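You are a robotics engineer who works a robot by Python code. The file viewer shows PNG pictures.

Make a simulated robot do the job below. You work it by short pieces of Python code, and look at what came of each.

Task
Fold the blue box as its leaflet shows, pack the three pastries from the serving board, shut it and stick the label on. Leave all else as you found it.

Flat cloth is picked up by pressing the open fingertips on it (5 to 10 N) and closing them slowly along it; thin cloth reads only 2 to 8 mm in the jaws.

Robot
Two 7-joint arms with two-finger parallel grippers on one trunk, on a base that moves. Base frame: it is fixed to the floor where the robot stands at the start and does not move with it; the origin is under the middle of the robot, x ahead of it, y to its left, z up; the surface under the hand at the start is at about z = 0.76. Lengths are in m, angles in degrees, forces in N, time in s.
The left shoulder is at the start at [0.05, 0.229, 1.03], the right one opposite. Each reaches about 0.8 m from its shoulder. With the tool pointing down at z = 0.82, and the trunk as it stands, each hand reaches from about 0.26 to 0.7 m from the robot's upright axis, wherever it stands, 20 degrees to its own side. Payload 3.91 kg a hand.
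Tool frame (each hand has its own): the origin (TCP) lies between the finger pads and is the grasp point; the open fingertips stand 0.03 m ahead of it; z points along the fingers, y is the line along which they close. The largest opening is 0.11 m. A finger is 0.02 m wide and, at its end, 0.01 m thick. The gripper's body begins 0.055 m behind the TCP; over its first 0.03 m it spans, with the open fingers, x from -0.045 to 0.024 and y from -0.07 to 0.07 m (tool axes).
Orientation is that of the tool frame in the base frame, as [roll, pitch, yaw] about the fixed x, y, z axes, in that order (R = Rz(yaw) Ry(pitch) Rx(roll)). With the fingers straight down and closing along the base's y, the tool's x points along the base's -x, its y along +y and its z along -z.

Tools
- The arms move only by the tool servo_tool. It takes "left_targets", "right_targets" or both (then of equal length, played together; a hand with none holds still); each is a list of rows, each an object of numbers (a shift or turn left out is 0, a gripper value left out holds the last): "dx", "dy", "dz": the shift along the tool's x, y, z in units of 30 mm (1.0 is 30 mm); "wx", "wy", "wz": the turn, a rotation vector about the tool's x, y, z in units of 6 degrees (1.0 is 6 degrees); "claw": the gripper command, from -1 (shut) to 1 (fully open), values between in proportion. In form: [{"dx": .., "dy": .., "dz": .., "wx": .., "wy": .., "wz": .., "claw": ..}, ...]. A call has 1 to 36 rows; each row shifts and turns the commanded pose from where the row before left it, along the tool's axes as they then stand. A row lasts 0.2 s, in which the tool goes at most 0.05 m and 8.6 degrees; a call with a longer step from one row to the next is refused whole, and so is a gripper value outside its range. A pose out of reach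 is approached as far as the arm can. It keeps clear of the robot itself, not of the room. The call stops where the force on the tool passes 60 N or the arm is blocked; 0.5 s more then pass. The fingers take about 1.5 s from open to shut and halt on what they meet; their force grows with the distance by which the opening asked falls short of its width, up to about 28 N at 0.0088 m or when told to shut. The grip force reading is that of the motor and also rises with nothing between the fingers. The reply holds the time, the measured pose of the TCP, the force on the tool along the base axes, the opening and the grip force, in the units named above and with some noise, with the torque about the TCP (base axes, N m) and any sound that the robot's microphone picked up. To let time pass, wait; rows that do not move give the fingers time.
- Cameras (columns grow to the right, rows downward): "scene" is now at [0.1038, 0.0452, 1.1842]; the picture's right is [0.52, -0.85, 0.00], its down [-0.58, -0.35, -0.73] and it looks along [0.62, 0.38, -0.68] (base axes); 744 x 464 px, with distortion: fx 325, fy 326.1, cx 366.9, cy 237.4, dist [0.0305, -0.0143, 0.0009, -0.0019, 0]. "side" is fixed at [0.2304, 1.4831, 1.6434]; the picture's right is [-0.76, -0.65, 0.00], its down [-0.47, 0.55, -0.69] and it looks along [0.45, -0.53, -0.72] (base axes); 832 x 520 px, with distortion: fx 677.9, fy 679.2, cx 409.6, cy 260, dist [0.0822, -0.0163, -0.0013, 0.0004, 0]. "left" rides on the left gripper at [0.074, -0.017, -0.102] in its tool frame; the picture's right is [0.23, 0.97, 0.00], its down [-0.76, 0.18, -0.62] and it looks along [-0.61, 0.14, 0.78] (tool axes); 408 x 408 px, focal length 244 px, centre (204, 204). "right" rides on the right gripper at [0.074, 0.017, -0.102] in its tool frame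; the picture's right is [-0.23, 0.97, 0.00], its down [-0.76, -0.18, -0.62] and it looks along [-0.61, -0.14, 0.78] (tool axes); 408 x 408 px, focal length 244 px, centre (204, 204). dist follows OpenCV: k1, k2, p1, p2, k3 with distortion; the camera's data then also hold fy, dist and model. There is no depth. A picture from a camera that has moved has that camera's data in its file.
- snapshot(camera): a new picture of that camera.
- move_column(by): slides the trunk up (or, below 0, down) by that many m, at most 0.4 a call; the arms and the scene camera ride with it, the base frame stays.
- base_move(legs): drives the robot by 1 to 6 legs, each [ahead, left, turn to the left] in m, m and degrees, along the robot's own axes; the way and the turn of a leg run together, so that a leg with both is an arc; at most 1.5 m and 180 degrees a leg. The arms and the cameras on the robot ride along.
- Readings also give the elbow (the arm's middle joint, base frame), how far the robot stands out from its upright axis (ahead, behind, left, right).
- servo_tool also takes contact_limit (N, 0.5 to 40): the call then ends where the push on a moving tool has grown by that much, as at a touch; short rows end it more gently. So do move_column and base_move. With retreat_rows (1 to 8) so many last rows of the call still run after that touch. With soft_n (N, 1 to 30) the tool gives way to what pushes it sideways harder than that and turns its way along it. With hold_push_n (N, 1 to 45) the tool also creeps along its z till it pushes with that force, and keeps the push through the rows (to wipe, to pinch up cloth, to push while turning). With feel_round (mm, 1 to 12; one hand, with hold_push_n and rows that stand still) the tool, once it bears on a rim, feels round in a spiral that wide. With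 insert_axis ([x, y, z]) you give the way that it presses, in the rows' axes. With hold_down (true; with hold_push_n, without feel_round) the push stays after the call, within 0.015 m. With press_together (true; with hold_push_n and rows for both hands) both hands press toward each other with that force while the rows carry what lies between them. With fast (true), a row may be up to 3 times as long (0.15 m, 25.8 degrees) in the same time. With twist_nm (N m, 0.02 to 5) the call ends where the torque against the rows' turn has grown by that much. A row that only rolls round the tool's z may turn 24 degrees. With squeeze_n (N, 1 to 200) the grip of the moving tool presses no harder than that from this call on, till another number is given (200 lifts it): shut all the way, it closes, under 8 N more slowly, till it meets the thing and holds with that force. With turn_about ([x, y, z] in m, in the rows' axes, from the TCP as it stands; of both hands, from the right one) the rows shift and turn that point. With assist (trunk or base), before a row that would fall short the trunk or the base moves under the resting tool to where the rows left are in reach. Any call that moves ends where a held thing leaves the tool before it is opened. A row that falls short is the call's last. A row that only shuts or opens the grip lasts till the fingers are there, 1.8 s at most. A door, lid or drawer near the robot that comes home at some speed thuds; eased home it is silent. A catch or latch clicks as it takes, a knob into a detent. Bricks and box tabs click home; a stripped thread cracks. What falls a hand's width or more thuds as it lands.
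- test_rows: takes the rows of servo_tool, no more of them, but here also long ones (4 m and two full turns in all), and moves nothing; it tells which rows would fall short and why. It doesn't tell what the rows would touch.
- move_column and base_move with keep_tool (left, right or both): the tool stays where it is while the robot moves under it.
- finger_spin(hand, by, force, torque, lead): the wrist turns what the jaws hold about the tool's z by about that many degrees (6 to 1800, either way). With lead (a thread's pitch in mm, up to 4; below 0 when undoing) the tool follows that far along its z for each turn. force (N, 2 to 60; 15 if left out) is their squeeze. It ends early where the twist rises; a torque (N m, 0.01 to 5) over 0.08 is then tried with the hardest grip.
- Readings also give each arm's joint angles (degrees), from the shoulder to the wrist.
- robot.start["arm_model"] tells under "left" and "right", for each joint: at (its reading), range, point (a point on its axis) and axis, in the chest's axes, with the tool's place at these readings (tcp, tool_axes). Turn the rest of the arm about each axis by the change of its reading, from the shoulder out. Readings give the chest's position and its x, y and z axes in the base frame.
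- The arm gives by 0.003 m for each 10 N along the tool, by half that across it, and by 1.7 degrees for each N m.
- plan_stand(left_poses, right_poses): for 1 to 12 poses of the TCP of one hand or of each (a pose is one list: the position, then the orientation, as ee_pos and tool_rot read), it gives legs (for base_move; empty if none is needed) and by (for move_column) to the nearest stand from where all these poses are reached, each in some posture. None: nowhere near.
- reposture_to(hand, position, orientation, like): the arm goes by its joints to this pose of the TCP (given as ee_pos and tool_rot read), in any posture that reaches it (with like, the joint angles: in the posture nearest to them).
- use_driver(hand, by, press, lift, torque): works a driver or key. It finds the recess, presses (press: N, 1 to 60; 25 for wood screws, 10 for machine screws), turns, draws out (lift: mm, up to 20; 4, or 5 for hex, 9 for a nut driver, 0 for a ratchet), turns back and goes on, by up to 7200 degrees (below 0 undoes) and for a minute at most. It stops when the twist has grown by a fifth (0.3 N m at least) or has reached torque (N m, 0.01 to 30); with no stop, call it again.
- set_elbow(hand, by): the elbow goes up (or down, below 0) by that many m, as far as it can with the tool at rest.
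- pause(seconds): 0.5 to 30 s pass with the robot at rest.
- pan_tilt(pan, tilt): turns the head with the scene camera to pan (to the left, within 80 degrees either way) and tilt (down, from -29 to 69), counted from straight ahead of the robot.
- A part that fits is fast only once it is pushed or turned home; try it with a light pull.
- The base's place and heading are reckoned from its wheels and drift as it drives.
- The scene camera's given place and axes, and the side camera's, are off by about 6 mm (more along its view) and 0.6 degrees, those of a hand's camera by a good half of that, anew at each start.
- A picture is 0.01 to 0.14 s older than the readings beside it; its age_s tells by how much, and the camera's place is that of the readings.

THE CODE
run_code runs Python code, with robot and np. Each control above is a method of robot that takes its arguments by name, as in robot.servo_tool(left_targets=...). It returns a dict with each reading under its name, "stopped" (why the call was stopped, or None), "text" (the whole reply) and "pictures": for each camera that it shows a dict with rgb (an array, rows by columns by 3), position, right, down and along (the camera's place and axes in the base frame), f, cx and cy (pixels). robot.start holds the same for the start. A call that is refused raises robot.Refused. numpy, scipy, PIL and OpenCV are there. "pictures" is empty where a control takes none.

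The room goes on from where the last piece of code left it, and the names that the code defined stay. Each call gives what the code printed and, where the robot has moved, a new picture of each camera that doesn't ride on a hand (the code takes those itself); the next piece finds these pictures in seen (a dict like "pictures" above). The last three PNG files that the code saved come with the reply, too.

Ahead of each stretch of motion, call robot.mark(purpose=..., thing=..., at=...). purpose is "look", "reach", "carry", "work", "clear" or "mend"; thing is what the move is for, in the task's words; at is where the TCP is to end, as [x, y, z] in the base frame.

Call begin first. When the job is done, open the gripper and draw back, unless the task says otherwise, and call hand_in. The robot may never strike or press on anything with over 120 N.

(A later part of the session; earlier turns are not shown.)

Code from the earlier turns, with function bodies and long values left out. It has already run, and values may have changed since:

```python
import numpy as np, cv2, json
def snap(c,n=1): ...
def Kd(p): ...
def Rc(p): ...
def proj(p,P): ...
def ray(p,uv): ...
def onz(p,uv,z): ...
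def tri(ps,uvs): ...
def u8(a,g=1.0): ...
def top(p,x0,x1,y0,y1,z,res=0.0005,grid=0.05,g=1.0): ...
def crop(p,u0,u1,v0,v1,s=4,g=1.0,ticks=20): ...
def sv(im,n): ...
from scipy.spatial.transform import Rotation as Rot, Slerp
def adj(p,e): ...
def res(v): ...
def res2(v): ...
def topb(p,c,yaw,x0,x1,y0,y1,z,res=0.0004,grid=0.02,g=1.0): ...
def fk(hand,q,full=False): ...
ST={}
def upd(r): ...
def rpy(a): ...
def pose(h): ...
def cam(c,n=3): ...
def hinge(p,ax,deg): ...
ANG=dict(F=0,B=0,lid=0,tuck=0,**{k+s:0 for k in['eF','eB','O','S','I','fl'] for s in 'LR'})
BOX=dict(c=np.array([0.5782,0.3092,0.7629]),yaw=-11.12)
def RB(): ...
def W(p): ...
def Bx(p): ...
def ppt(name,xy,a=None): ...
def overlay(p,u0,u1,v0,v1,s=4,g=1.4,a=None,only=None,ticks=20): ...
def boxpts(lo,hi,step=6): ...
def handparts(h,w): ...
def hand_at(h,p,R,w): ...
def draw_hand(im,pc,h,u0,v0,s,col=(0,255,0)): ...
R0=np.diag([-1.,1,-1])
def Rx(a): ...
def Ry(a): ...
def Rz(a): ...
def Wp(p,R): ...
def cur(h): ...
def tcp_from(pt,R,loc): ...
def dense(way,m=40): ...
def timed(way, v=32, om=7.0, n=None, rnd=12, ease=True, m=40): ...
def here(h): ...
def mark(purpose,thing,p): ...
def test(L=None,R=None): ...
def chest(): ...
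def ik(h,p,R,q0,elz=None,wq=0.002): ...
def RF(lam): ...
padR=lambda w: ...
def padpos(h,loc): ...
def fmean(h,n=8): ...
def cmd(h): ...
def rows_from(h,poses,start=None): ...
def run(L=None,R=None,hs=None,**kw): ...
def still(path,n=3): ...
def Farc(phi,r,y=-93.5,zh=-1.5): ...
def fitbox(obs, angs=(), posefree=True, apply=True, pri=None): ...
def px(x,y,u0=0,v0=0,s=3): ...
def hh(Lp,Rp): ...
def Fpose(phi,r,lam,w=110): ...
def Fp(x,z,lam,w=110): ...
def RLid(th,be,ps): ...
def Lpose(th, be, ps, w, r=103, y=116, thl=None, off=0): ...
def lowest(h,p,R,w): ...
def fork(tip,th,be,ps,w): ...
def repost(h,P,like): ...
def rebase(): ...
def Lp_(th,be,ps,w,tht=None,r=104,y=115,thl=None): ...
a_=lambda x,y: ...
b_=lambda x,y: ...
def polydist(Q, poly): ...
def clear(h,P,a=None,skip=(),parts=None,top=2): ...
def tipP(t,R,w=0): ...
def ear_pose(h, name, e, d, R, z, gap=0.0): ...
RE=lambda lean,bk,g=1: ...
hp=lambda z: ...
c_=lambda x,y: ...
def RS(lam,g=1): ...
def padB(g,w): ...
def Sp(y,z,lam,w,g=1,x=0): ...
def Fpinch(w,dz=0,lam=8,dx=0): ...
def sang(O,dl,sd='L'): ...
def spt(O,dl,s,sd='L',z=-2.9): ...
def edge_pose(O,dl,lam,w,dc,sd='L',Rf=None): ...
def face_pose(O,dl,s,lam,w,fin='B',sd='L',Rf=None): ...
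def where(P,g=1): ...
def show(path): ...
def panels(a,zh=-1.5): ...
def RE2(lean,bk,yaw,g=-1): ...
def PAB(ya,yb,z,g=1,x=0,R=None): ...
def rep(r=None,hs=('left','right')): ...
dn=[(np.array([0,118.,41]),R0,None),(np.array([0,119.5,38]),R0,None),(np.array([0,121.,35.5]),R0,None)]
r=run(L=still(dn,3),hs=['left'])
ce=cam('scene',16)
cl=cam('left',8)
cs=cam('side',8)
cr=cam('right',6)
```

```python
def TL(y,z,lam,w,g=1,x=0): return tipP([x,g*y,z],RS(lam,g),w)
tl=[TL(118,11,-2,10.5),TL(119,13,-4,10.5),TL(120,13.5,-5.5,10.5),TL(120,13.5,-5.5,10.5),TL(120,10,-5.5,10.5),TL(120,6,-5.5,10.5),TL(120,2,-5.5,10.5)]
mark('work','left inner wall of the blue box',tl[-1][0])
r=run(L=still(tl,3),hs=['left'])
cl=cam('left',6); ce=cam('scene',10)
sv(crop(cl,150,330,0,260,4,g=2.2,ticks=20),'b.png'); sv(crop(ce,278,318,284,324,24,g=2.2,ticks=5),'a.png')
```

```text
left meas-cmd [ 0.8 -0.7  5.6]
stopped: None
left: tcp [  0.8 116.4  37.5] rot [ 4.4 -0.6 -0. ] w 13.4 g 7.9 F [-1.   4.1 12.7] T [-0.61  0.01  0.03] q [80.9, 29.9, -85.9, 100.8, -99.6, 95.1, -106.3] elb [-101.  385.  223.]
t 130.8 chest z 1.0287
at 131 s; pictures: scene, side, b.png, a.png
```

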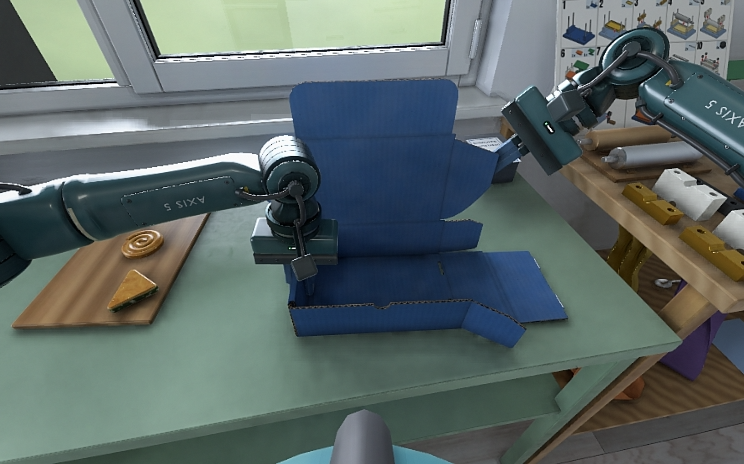

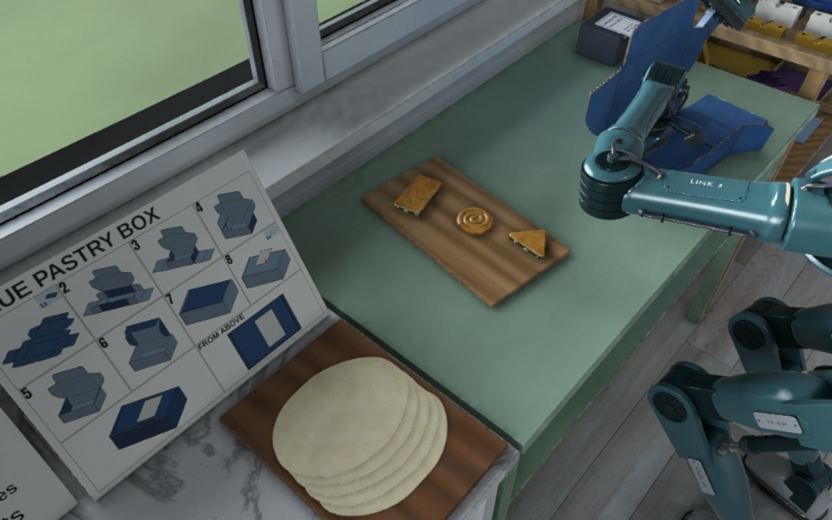

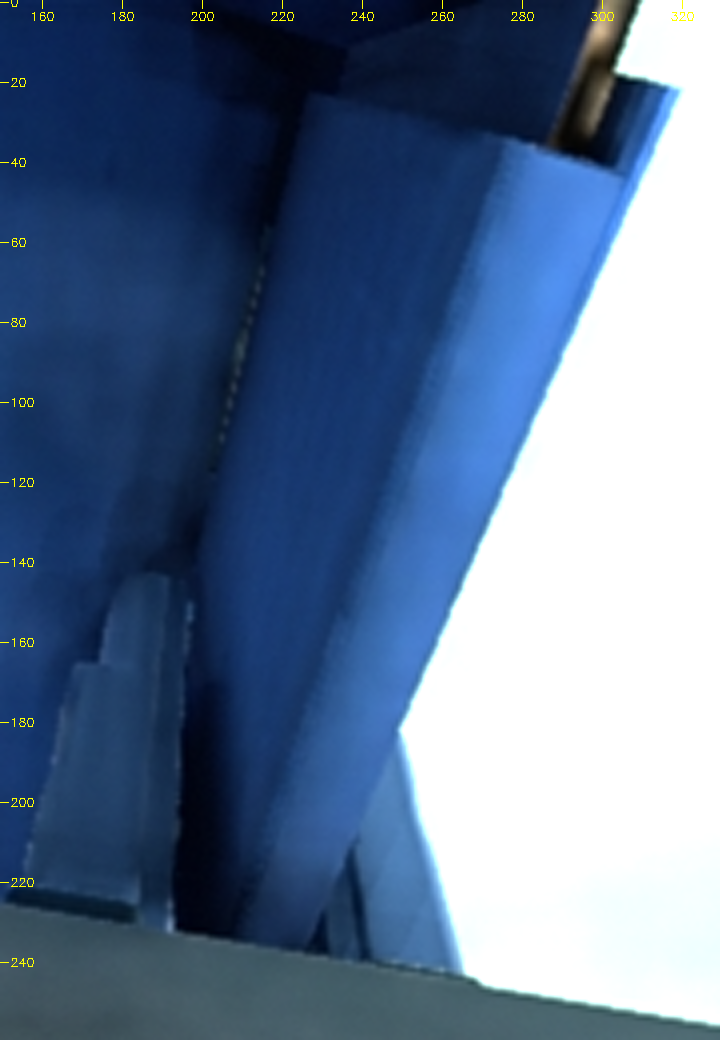

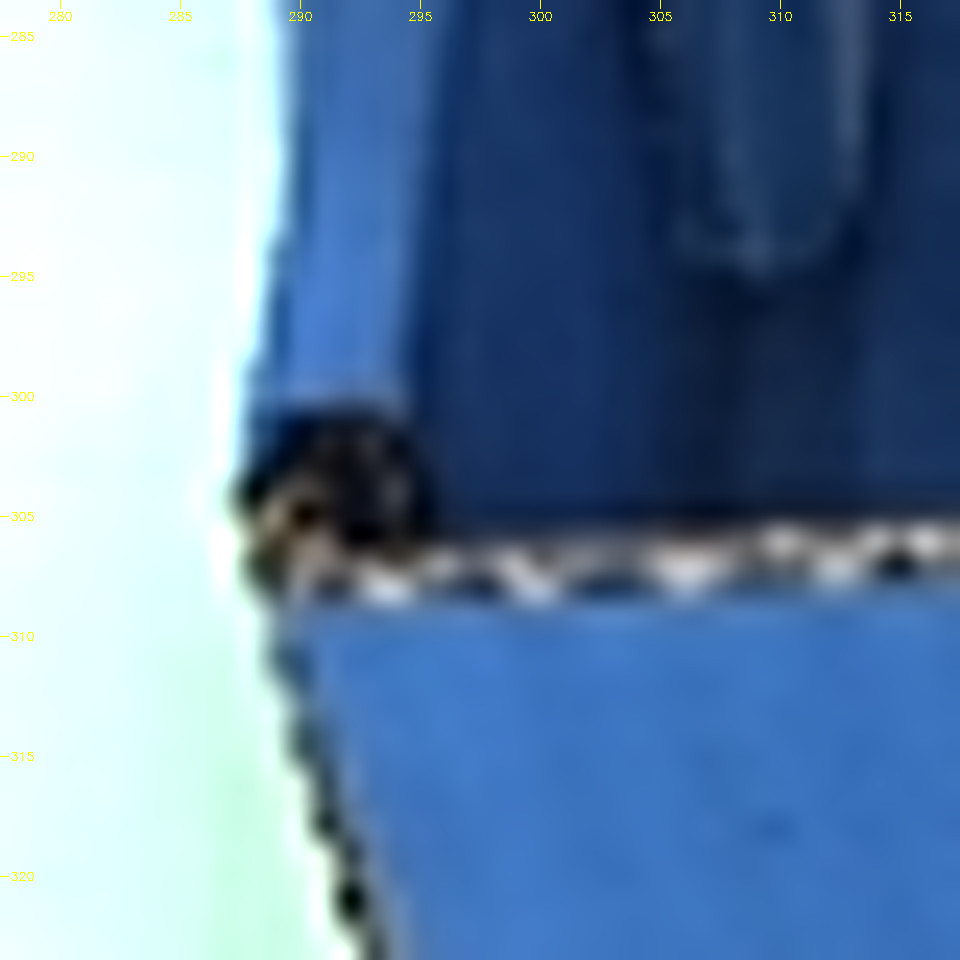

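```python
def TP(y,z,lam,bk,w,g=1,x=0): return tipP([x,g*y,z],RE(lam,bk,g),w)
pp=[TP(119.3,9,-4.5,0,16.5),TP(119.2,12,-4,6,16.5),TP(119.2,15,-4,13,16.5),TP(119.2,18,-4,20,16.5),TP(119.2,19,-4.5,26,16.5),TP(119.5,18,-5,26,11),TP(119.5,17,-5,26,11),TP(119.5,13,-5,26,11),TP(119.5,8,-5,26,11),TP(119.5,3,-5,26,11),TP(119.5,-2,-5,26,11)]
q=ST['left_joint angles']
for P in pp[:8]:
    q,e,el=ik('left',P[0],P[1],q)
    print(np.round(P[0]),clear('left',P,parts=['body','cam','wrist'],top=3),lowest('left',*P),q,e,el)
print(robot.test_rows(left_targets=rows_from('left',pp))['text'][:400])
```

```text
[  0. 117.  39.] [(16.8, 'SL', 'body'), (18.2, 'IL', 'body'), (18.9, 'OL', 'body')] {'fp': 10, 'fm': 8, 'body': 89, 'wrist': 140, 'cam': 130} [  81.1   29.6  -85.7  100.2  -98.9   95.6 -106.5] 0.0 [-104.  384.  225.]
[ -3. 117.  42.] [(16.9, 'SL', 'body'), (18.3, 'IL', 'body'), (18.9, 'OL', 'body')] {'fp': 12, 'fm': 10, 'body': 90, 'wrist': 141, 'cam': 124} [  81.3   31.2  -86.3  105.8 -104.    93.9 -102.6] 0.0 [-107.  392.  226.]
[ -7. 117.  44.] [(15.3, 'SL', 'body'), (16.7, 'IL', 'body'), (17.3, 'OL', 'body')] {'fp': 13, 'fm': 12, 'body': 88, 'wrist': 137, 'cam': 115} [  81.6   32.4  -87.5  111.6 -110.7   93.   -97.8] 0.0 [-110.  398.  228.]
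[-10. 117.  46.] [(12.6, 'SL', 'body'), (13.9, 'IL', 'body'), (14.5, 'OL', 'body')] {'fp': 15, 'fm': 13, 'body': 86, 'wrist': 131, 'cam': 104} [  81.6   33.2  -89.   116.8 -118.    92.8  -93. ] 0.0 [-112.  402.  228.]
[-13. 117.  46.] [(7.7, 'SL', 'body'), (9.1, 'IL', 'body'), (9.7, 'OL', 'body')] {'fp': 15, 'fm': 13, 'body': 81, 'wrist': 122, 'cam': 91} [  81.4   33.2  -91.   120.6 -124.9   93.7  -88.8] 0.0 [-112.  402.  226.]
[-13. 117.  45.] [(6.7, 'SL', 'body'), (8.1, 'IL', 'body'), (8.7, 'OL', 'body')] {'fp': 14, 'fm': 12, 'body': 79, 'wrist': 121, 'cam': 90} [  81.4   32.9  -91.2  120.3 -125.    94.1  -88.6] 0.0 [-111.  400.  226.]
[-13. 117.  44.] [(5.7, 'SL', 'body'), (7.1, 'IL', 'body'), (7.7, 'OL', 'body')] {'fp': 13, 'fm': 11, 'body': 78, 'wrist': 120, 'cam': 89} [  81.3   32.9  -91.3  120.3 -125.1   94.   -88.6] 0.0 [-111.  400.  225.]
[-13. 117.  40.] [(1.7, 'SL', 'body'), (3.1, 'IL', 'body'), (3.7, 'OL', 'body')] {'fp': 9, 'fm': 7, 'body': 74, 'wrist': 116, 'cam': 85} [  80.9   32.8  -91.7  120.1 -125.7   93.7  -88.5] 0.0 [-111.  400.  223.]
every row is in reach
at 131 s; pictures: scene, side
```

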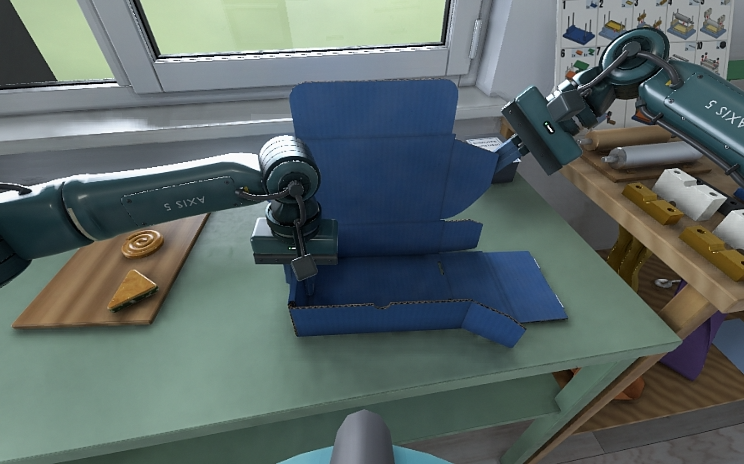

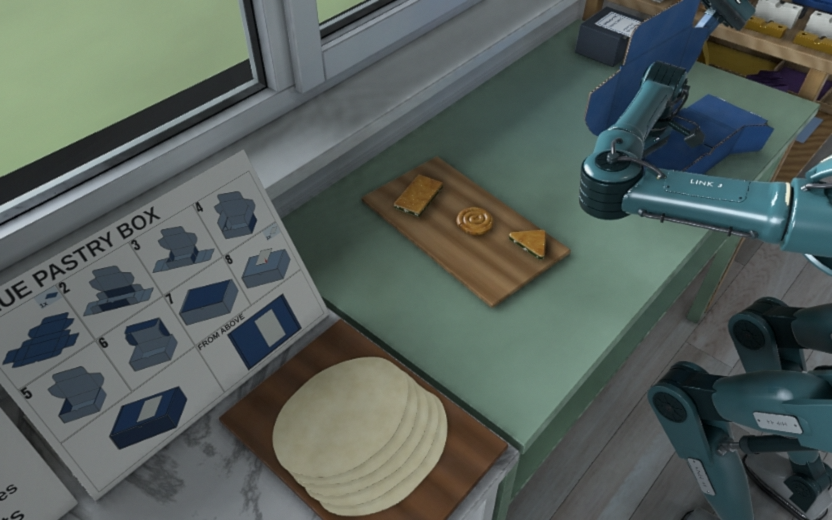

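```python
mark('work','left inner wall of the blue box',pp[-1][0])
r=run(L=still(pp,3),hs=['left'])
cl=cam('left',6); ce=cam('scene',10)
sv(crop(cl,100,408,0,260,3,g=2.0,ticks=20),'b.png'); sv(crop(ce,240,380,200,350,7,g=1.8,ticks=20),'a.png')
```

```text
left meas-cmd [ 1.   0.3 11.6]
stopped: None
  > heard: click, click
left: tcp [-12.1 117.2  36.5] rot [  3.7 -25.7   0.1] w 12.6 g 5.9 F [-3.6  7.  26.4] T [-0.49  0.67 -0.25] q [80.9, 33.7, -92.2, 120.5, -125.8, 91.7, -88.7] elb [-114.  405.  224.]
t 133.7 chest z 1.0283
at 134 s; pictures: scene, side, b.png, a.png
```

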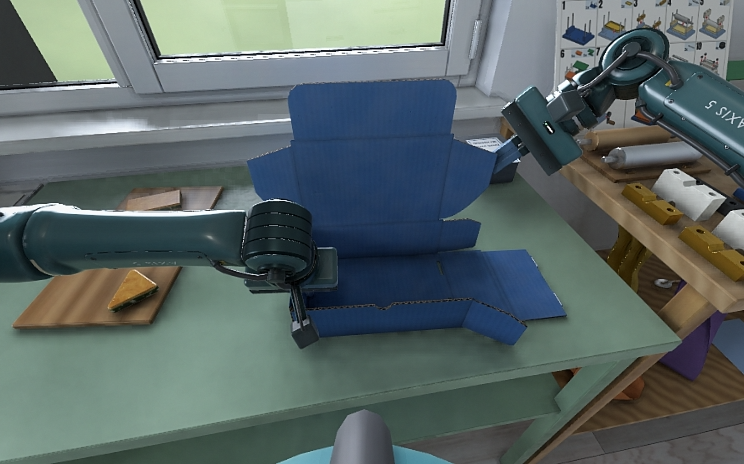

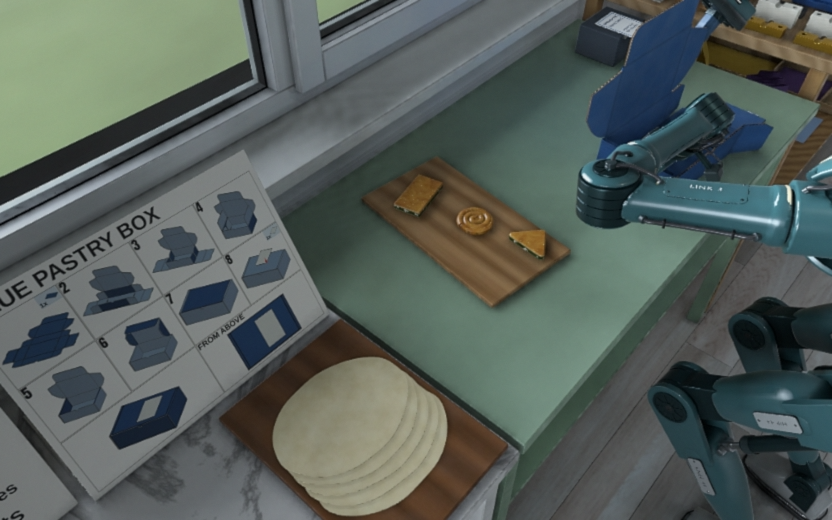

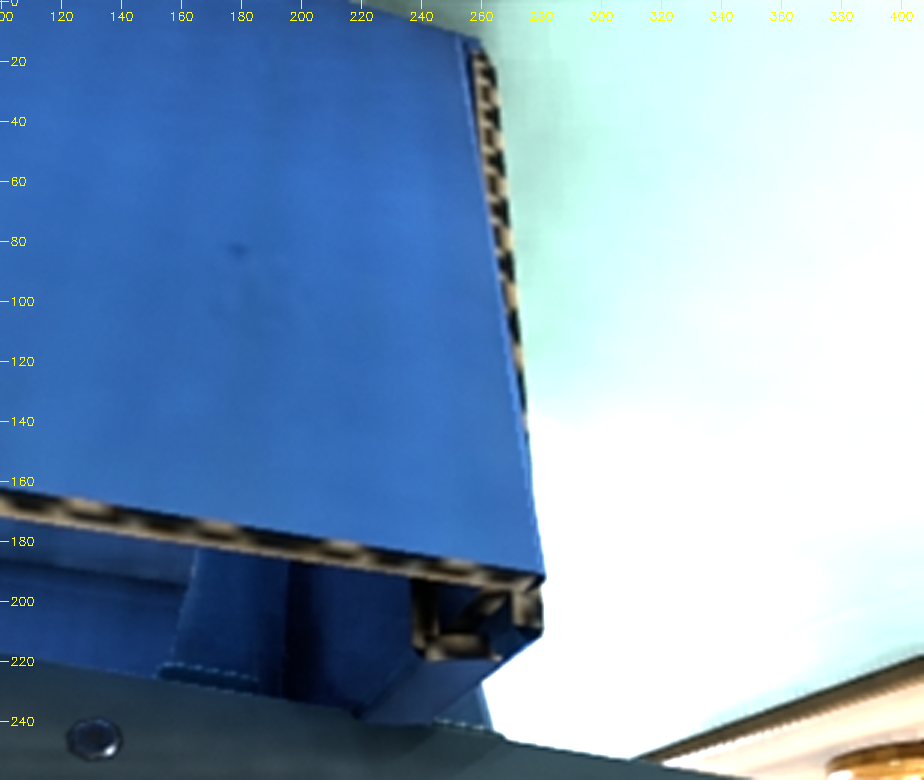

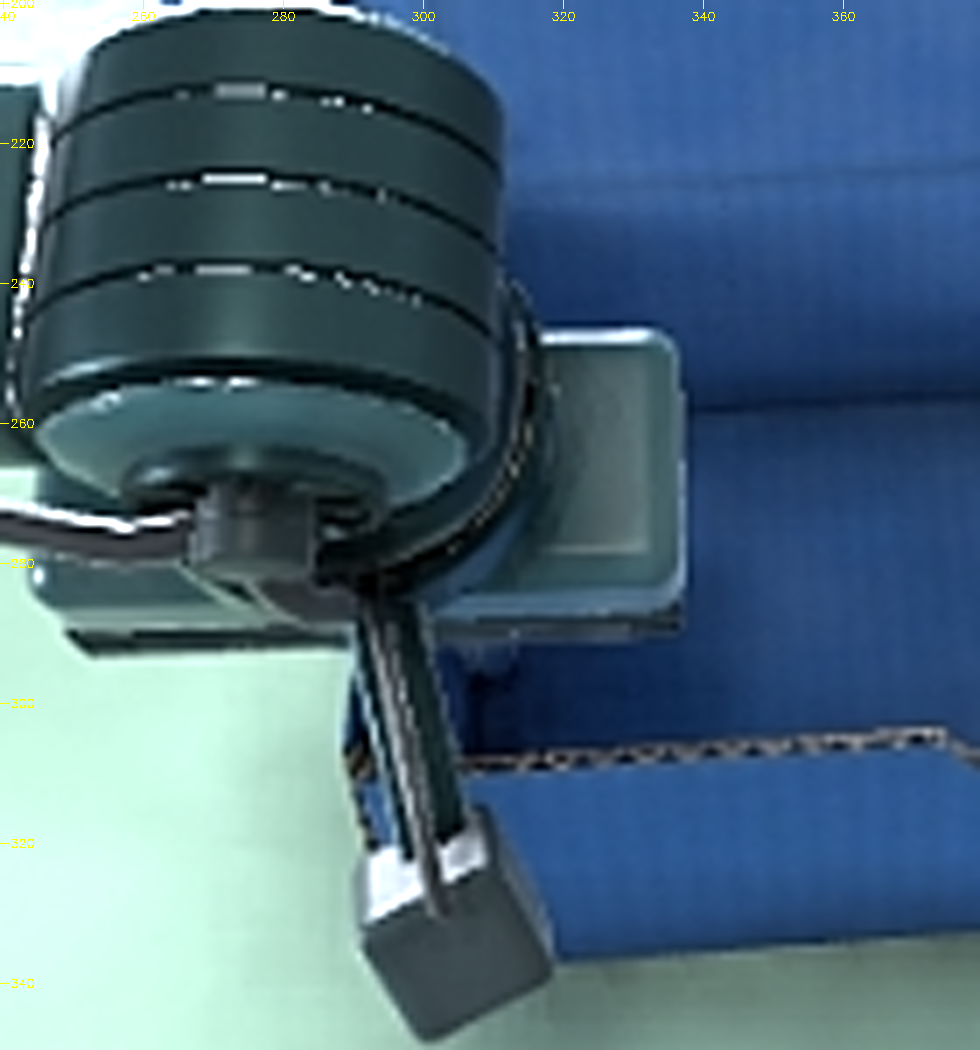

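```python
ANG.update(OL=90,SL=90,IL=91.2,eFL=90,eBL=90,F=84.5,B=88)
cr=cam('right',6); cs=cam('side',6)
sv(overlay(ce,420,600,200,360,6,g=1.5,ticks=20),'a.png'); sv(overlay(cr,0,200,0,260,4,g=1.5,ticks=20),'b.png')
```

```text
at 134 s; pictures: a.png, b.png
```

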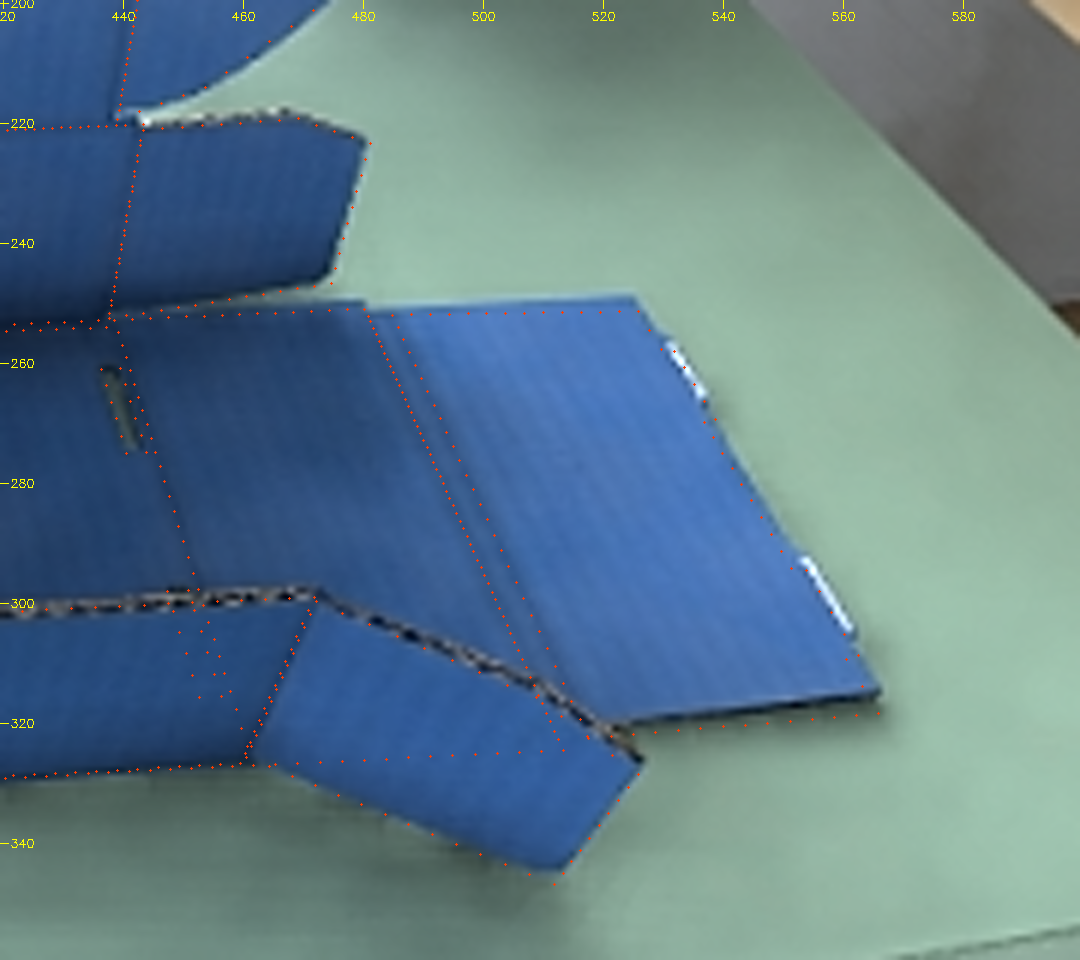

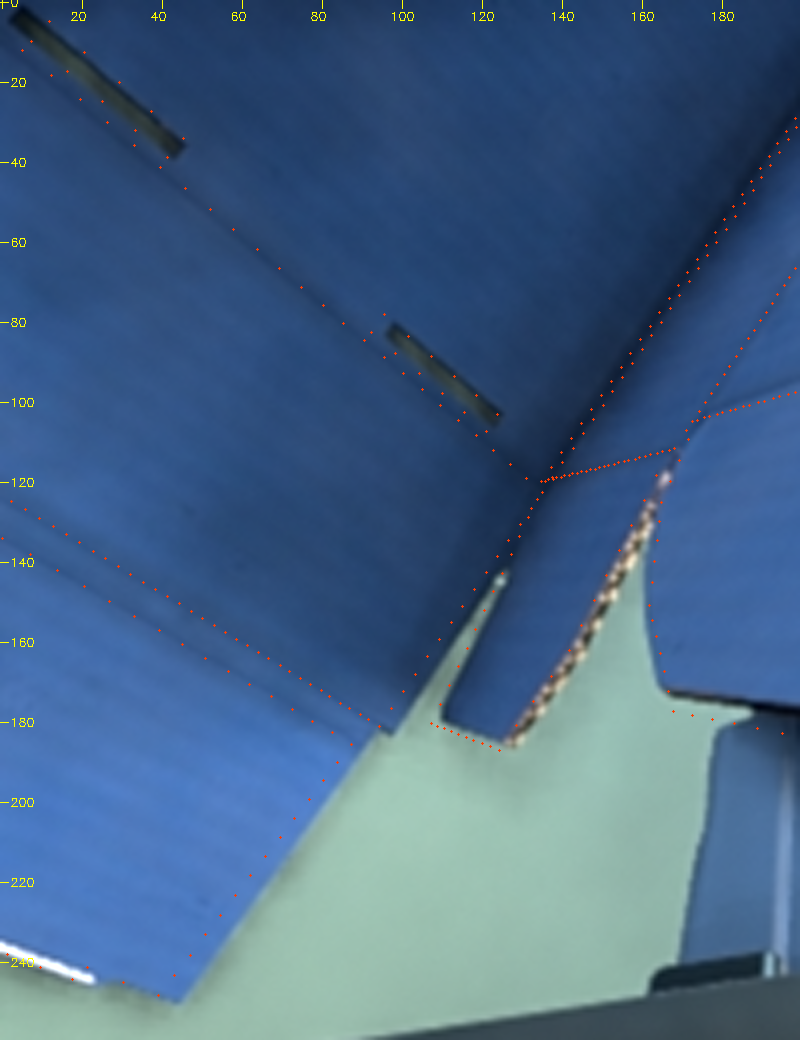

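```python
obs=[(ce,px(635,297,420,200,6),'IR',(71,-279,0)),(ce,px(880,690,420,200,6),'IR',(-71,-279,0)),(ce,px(365,302,420,200,6),'OR',(77,-197,0)),
(cr,px(181,1003,0,0,4),'IR',(71,-279,0)),(cr,px(392,735,0,0,4),'OR',(77,-197,0)),(ce,px(643,760,420,200,6),'eFR',(-135,-190,-1.5)),(ce,px(318,595,420,200,6),'F',(-153.5,-117.5,-1.5)),
(ce,(296.0,336.5),'base',(-78,120,-3),3),(ce,px(560,872,420,200,6),'eFR',(-80.5,-190,-3)),(ce,px(366,140,420,200,6),'eBR',(135,-190,0)),(cr,px(512,745,0,0,4),'eBR',(135,-190,-1.5))]
fitbox(obs,('F','eFR','eBR'),posefree=True,apply=True,pri=0.2)
print(BOX)
def sweep_plan(name,spec):
    out=[]
    for e,d,le,bk,yaw,z,gap in spec:
        out.append(ear_pose('right',name,e,d,RE2(le,bk,yaw),z,gap))
    return out
for nm in ('sweep','sweep2','pb','pbr','pf','pfr','tr','back'):
    print(nm,len(globals()[nm]))
for nm in ('pbr','tr','pfr'):
    print(nm)
    for P in globals()[nm]:
        print(np.round(P[0]+P[1]@np.array([0,0,30.])),np.round(Rot.from_matrix(P[1]@R0.T).as_euler('xyz',degrees=True)),P[2])
```

```text
shift [ 0.4 -0.7  1. ] {'F': np.float64(84.2), 'eFR': np.float64(-27.3), 'eBR': np.float64(-6.7)} res [-1.   0.4 -0.8  0.9 -1.1 -0.3  0.1 -0.4  0.2 -0.8  0.  -0.3  0.7 -0.1  0.9  0.7 -0.3  0.2  0.2  0.2 -0.8  1.8]
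{'c': array([0.5578, 0.3026, 0.7624]), 'yaw': np.float64(-6.588068302609388)}
sweep 13
sweep2 12
pb 6
pbr 6
pf 11
pfr 6
tr 9
back 12
pbr
[57. 67. 21.] [-25. -17.   0.] 0
[42. 78. 21.] [-26. -16.   0.] 0
[30. 96. 21.] [-27. -14.   0.] 0
[ 26. 117.  21.] [-28. -11.   0.] 0
[ 28. 137.  20.] [-29.  -8.   0.] 0
[ 33. 151.  20.] [-30.  -6.   0.] 0
tr
[ 13. 167.  21.] [-30.  -4.   0.] 0.0
[-10. 183.  23.] [-30.  -3.   0.] 0.0
[-35. 194.  24.] [-30.  -1.   0.] 0.0
[-62. 202.  24.] [-30.   1.   0.] 0.0
[-88. 211.  24.] [-30.   3.   0.] 0.0
[-114.  209.   23.] [-30.   4.  -0.] 0.0
[-137.  198.   21.] [-30.   4.  -0.] 0.0
[-140.  173.   19.] [-30.   4.  -0.] 0.0
[-139.  146.   18.] [-30.   4.  -0.] 0.0
pfr
[-54.  68.  15.] [-25.   6.   0.] 0
[-39.  79.  15.] [-25.   5.   0.] 0
[-27.  97.  15.] [-25.   4.   0.] 0
[-24. 117.  15.] [-24.   3.   0.] 0
[-26. 136.  14.] [-22.   2.   0.] 0
[-33. 153.  13.] [-19.   1.   0.] 0
at 134 s; pictures: none, as the robot has not moved
```

```python
A=dict(ANG,B=83)
ANG['B']=85
specB=[(-7,50,45,0,-30,10,10),(12,50,45,2,-28,10,0),(35,50,44,4,-24,10,0),(58,51,42,7,-20,11,0),(81,52,38,10,-15,12,0),(104,52,33,13,-10,13,0),(126,52,29,15,-6,14,0),(147,52,26,17,-3,14,0),(163,52,25,17,0,14,0),(172,52,25,17,0,14,0)]
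sB=sweep_plan('eBR',specB)
bB=sweep_plan('eBR',[(155,52,25,16,0,14,0),(132,52,25,14,0,14,0),(108,52,24,12,0,14,0),(86,52,23,9,0,14,3),(66,55,21,7,0,14,6)])
tipof=lambda P:P[0]+P[1]@np.array([0,0,30.])
c0=cmd('right')
wayB=[(c0[0],c0[1],0),tipP([108,-196,135],RE2(43,8,-35),0),tipP([116,-196,60],RE2(45,3,-32),0),tipP(tipof(sB[0])+[6,-8,6],RE2(45,0,-30),0),sB[0]]
aB=timed(wayB,v=32,rnd=14)
q=ST['right_joint angles']
def chk(h,path,angs=None,q=None,other=None,skip=()):
    q=ST[h+'_joint angles'] if q is None else q
    for i,P in enumerate(path):
        q,e,el=ik(h,P[0],P[1],q); a=angs[i] if isinstance(angs,list) else (angs or ANG)
        PP=(P[0],P[1],P[2] if P[2] is not None else 0)
        o='' if other is None else (hh(other,PP) if h=='right' else hh(PP,other))[0]
        print(i,np.round(tipof(P)),None if P[2] is None else round(P[2]),clear(h,PP,a,skip=skip),'low',min(lowest(h,*PP).values()),o,np.round(q),e,el)
    return q
q=chk('right',aB,A,other=here('left'))
q=chk('right',sB,[dict(ANG,eBR=s[0]) for s in specB],q,other=here('left'),skip=[('eBR','f')])
```

```text
0 [  98. -169.  144.] 0 [(0.0, 'flR', 'fm'), (0.0, 'flR', 'fp')] low 135 248.8 [  79.   46.  -65.   76.  -66.   80. -124.] 0.0 [-206. -412.  233.]
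1 [ 106. -191.  135.] 0 [(7.2, 'flR', 'fp'), (10.2, 'flR', 'fm')] low 125 269.8 [  79.   45.  -65.   70.  -65.   83. -129.] 0.0 [-203. -408.  231.]
2 [ 111. -196.  108.] 0 [(23.7, 'flR', 'fp'), (29.6, 'flR', 'fm')] low 99 273.1 [  77.   44.  -66.   65.  -64.   83. -133.] 0.0 [-199. -402.  220.]
3 [ 114. -196.   77.] 0 [(22.1, 'eBR', 'fm'), (26.7, 'eBR', 'fp')] low 68 273.8 [  74.   42.  -66.   61.  -64.   83. -137.] 0.0 [-194. -394.  208.]
4 [ 118. -188.   49.] 0 [(11.3, 'eBR', 'fm'), (15.3, 'eBR', 'fp')] low 39 270.6 [  72.   39.  -67.   57.  -64.   83. -140.] 0.0 [-186. -382.  197.]
5 [ 119. -172.   28.] 0 [(12.4, 'eBR', 'fm'), (16.8, 'eBR', 'fp')] low 19 261.4 [  71.   36.  -68.   55.  -64.   82. -142.] 0.0 [-179. -371.  189.]
6 [ 115. -163.   20.] 0 [(8.5, 'eBR', 'fm'), (13.1, 'eBR', 'fp')] low 10 253.9 [  70.   36.  -68.   57.  -65.   80. -141.] 0.0 [-181. -371.  184.]
0 [ 115. -163.   20.] 0 [(30.2, 'OR', 'fm'), (33.8, 'eBR', 'mtm')] low 10 253.9 [  70.   36.  -68.   57.  -65.   80. -141.] 0.0 [-181. -371.  184.]
1 [  82. -169.   19.] 0 [(12.7, 'OR', 'fm'), (18.4, 'flR', 'body')] low 10 244.6 [  66.   44.  -67.   71.  -65.   76. -140.] 0.0 [-214. -405.  180.]
2 [  60. -166.   19.] 0 [(10.1, 'OR', 'fm'), (16.7, 'OR', 'fp')] low 10 234.1 [  64.   49.  -67.   80.  -66.   72. -141.] 0.0 [-234. -421.  179.]
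3 [  43. -156.   19.] 0 [(11.1, 'OR', 'fm'), (17.8, 'OR', 'fp')] low 11 220.9 [  63.   52.  -67.   89.  -70.   67. -141.] 0.0 [-249. -433.  181.]
4 [  29. -138.   18.] 0 [(12.1, 'OR', 'fm'), (18.4, 'OR', 'fp')] low 12 201.5 [  63.   54.  -68.   98.  -78.   63. -138.] 0.0 [-253. -437.  184.]
5 [  26. -115.   20.] 0 [(13.1, 'OR', 'fm'), (13.2, 'base', 'fm')] low 13 169.1 [  66.   52.  -70.  104.  -88.   62. -133.] 0.0 [-243. -431.  187.]
6 [ 29. -98.  21.] 0 [(14.1, 'base', 'fm'), (19.0, 'base', 'fp')] low 14 145.1 [  68.   49.  -72.  106.  -95.   63. -130.] 0.0 [-229. -421.  189.]
7 [ 40. -81.  21.] 0 [(14.1, 'base', 'fm'), (18.4, 'base', 'fp')] low 14 124.7 [  70.   45.  -74.  105. -100.   64. -128.] 0.0 [-212. -407.  190.]
8 [ 53. -71.  21.] 0 [(8.4, 'flR', 'body'), (14.0, 'B', 'fm')] low 14 115.6 [  71.   42.  -75.  102. -101.   65. -130.] 0.0 [-199. -394.  191.]
9 [ 61. -68.  21.] 0 [(0.3, 'flR', 'body'), (5.9, 'B', 'fm')] low 14 113.7 [  71.   40.  -75.  100. -101.   65. -131.] 0.0 [-193. -388.  190.]
at 134 s; pictures: none, as the robot has not moved
```

```python
specB=[(-7,50,45,0,-30,10,10),(12,50,45,2,-28,10,0),(35,50,44,4,-24,10,0),(58,51,42,7,-20,11,0),(81,52,38,11,-15,12,0),(104,52,33,15,-10,13,0),(126,52,28,19,-6,14,0),(147,52,25,22,-3,14,0),(163,52,23,24,0,14,0),(172,52,23,25,0,14,0)]
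sB=sweep_plan('eBR',specB)
bB=sweep_plan('eBR',[(157,52,23,22,0,14,0),(134,52,23,18,0,14,0),(110,52,22,14,0,14,0),(87,52,21,10,0,14,3),(66,55,20,7,0,14,6)])
print([clear('right',P,dict(ANG,eBR=s[0]),skip=[('eBR','f')],top=1) for P,s in zip(sB[-4:],specB[-4:])])
Rp=aB+sB[1:]+bB
print('left tip',np.round(tipof(here('left')),1))
hold=TP(116.6,-0.5,0,26,3,x=0.5)
c0=cmd('left')
Lp=timed([(c0[0],c0[1],11),hold],n=4,ease=False); Lp=[(P[0],P[1],3) for P in Lp]
Lp=Lp+[Lp[-1]]*(len(Rp)-len(Lp))
mark('work','back right ear of the blue box',sB[-1][0])
r=run(L=still(Lp,1),R=still(Rp,1))
ce=cam('scene',4); cr=cam('right',4)
ANG['eBR']=88
sv(overlay(ce,240,600,60,370,3,g=1.5,ticks=20),'a.png'); sv(overlay(cr,0,408,0,300,3,g=1.5,ticks=20),'b.png')
```

```text
[[(14.1, 'base', 'fm')], [(14.1, 'base', 'fm')], [(13.4, 'B', 'fm')], [(5.9, 'B', 'fm')]]
left tip [  2.5 119.7   9.5]
Traceback (most recent call last):
  File "code74", line 13, in <module>
    r=run(L=still(Lp,1),R=still(Rp,1))
  File "code16", line 19, in run
    r=upd(robot.servo_tool(**a,**kw))
          ~~~~~~~~~~~~~~~~^^^^^^^^^^
Refused: row 11 steps farther than a row can; nothing moved
at 134 s; pictures: scene, side
```

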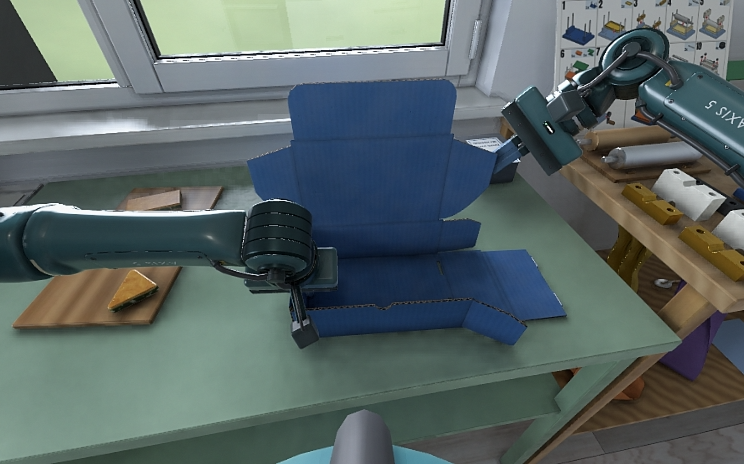

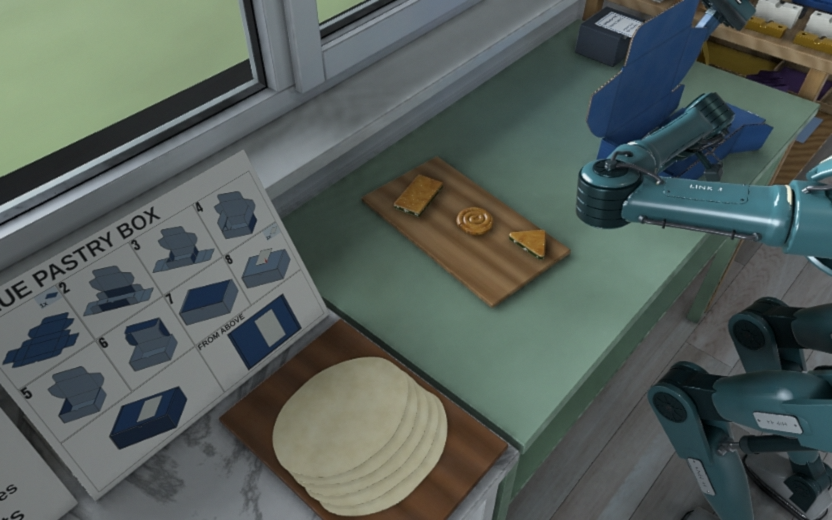

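```python
def subdiv(h,path,start=None,dmax=48,amax=8.4):
    p,R=start if start is not None else cmd(h); out=[]; w0=None
    for q,Q,w in path:
        n=int(max(np.ceil(np.linalg.norm(q-p)/dmax),np.ceil(np.degrees(Rot.from_matrix(R.T@Q).magnitude())/amax),1))
        sl=Slerp([0,1],Rot.from_matrix([R,Q]))
        for k in range(1,n+1):
            t=k/n; out.append((p+(q-p)*t,sl(t).as_matrix(),w if (w is None or w0 is None) else w0+(w-w0)*t))
        p,R,w0=q,Q,w
    return out
sBt=timed([aB[-1]]+sB[1:],v=24,om=7.5,rnd=2,ease=False)+[sB[-1]]
Rp=subdiv('right',aB+sBt+bB); print(len(Rp))
hold=TP(117,-0.5,0,26,3,x=1.5)
c0=cmd('left')
Lp=timed([(c0[0],c0[1],11),hold],n=4,ease=False); Lp=[(P[0],P[1],3) for P in Lp]
Lp=Lp+[Lp[-1]]*(len(Rp)-len(Lp))
mark('work','back right ear of the blue box',sB[-1][0])
r=run(L=still(Lp,1),R=still(Rp,1))
ce=cam('scene',4); cr=cam('right',4)
ANG['eBR']=88
sv(overlay(ce,240,600,60,370,3,g=1.5,ticks=20),'a.png'); sv(overlay(cr,0,408,0,300,3,g=1.5,ticks=20),'b.png')
```

```text
22
left meas-cmd [-0.  -0.4 10.1]
right meas-cmd [-0.3 -1.8 -2.1]
stopped: None
left: tcp [-11.7 116.6  36.6] rot [ -0.1 -25.9  -0. ] w 9.0 g 18.2 F [-0.6  4.5 22.9] T [0.11 0.77 0.08] q [80.2, 35.8, -91.4, 121.6, -126.2, 88.3, -89.0] elb [-110.  416.  218.]
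right: tcp [  33.1 -170.4   44.5] rot [20.1 -7.  -0.3] w 0.1 g 22.3 F [ 0.4 -0.1 -0.2] T [-0.03  0.01  0.02] q [72.3, 49.0, -74.1, 97.4, -90.7, 75.3, -139.6] elb [-225. -422.  204.]
t 139.1 chest z 1.0282
at 139 s; pictures: scene, side, a.png, b.png
```

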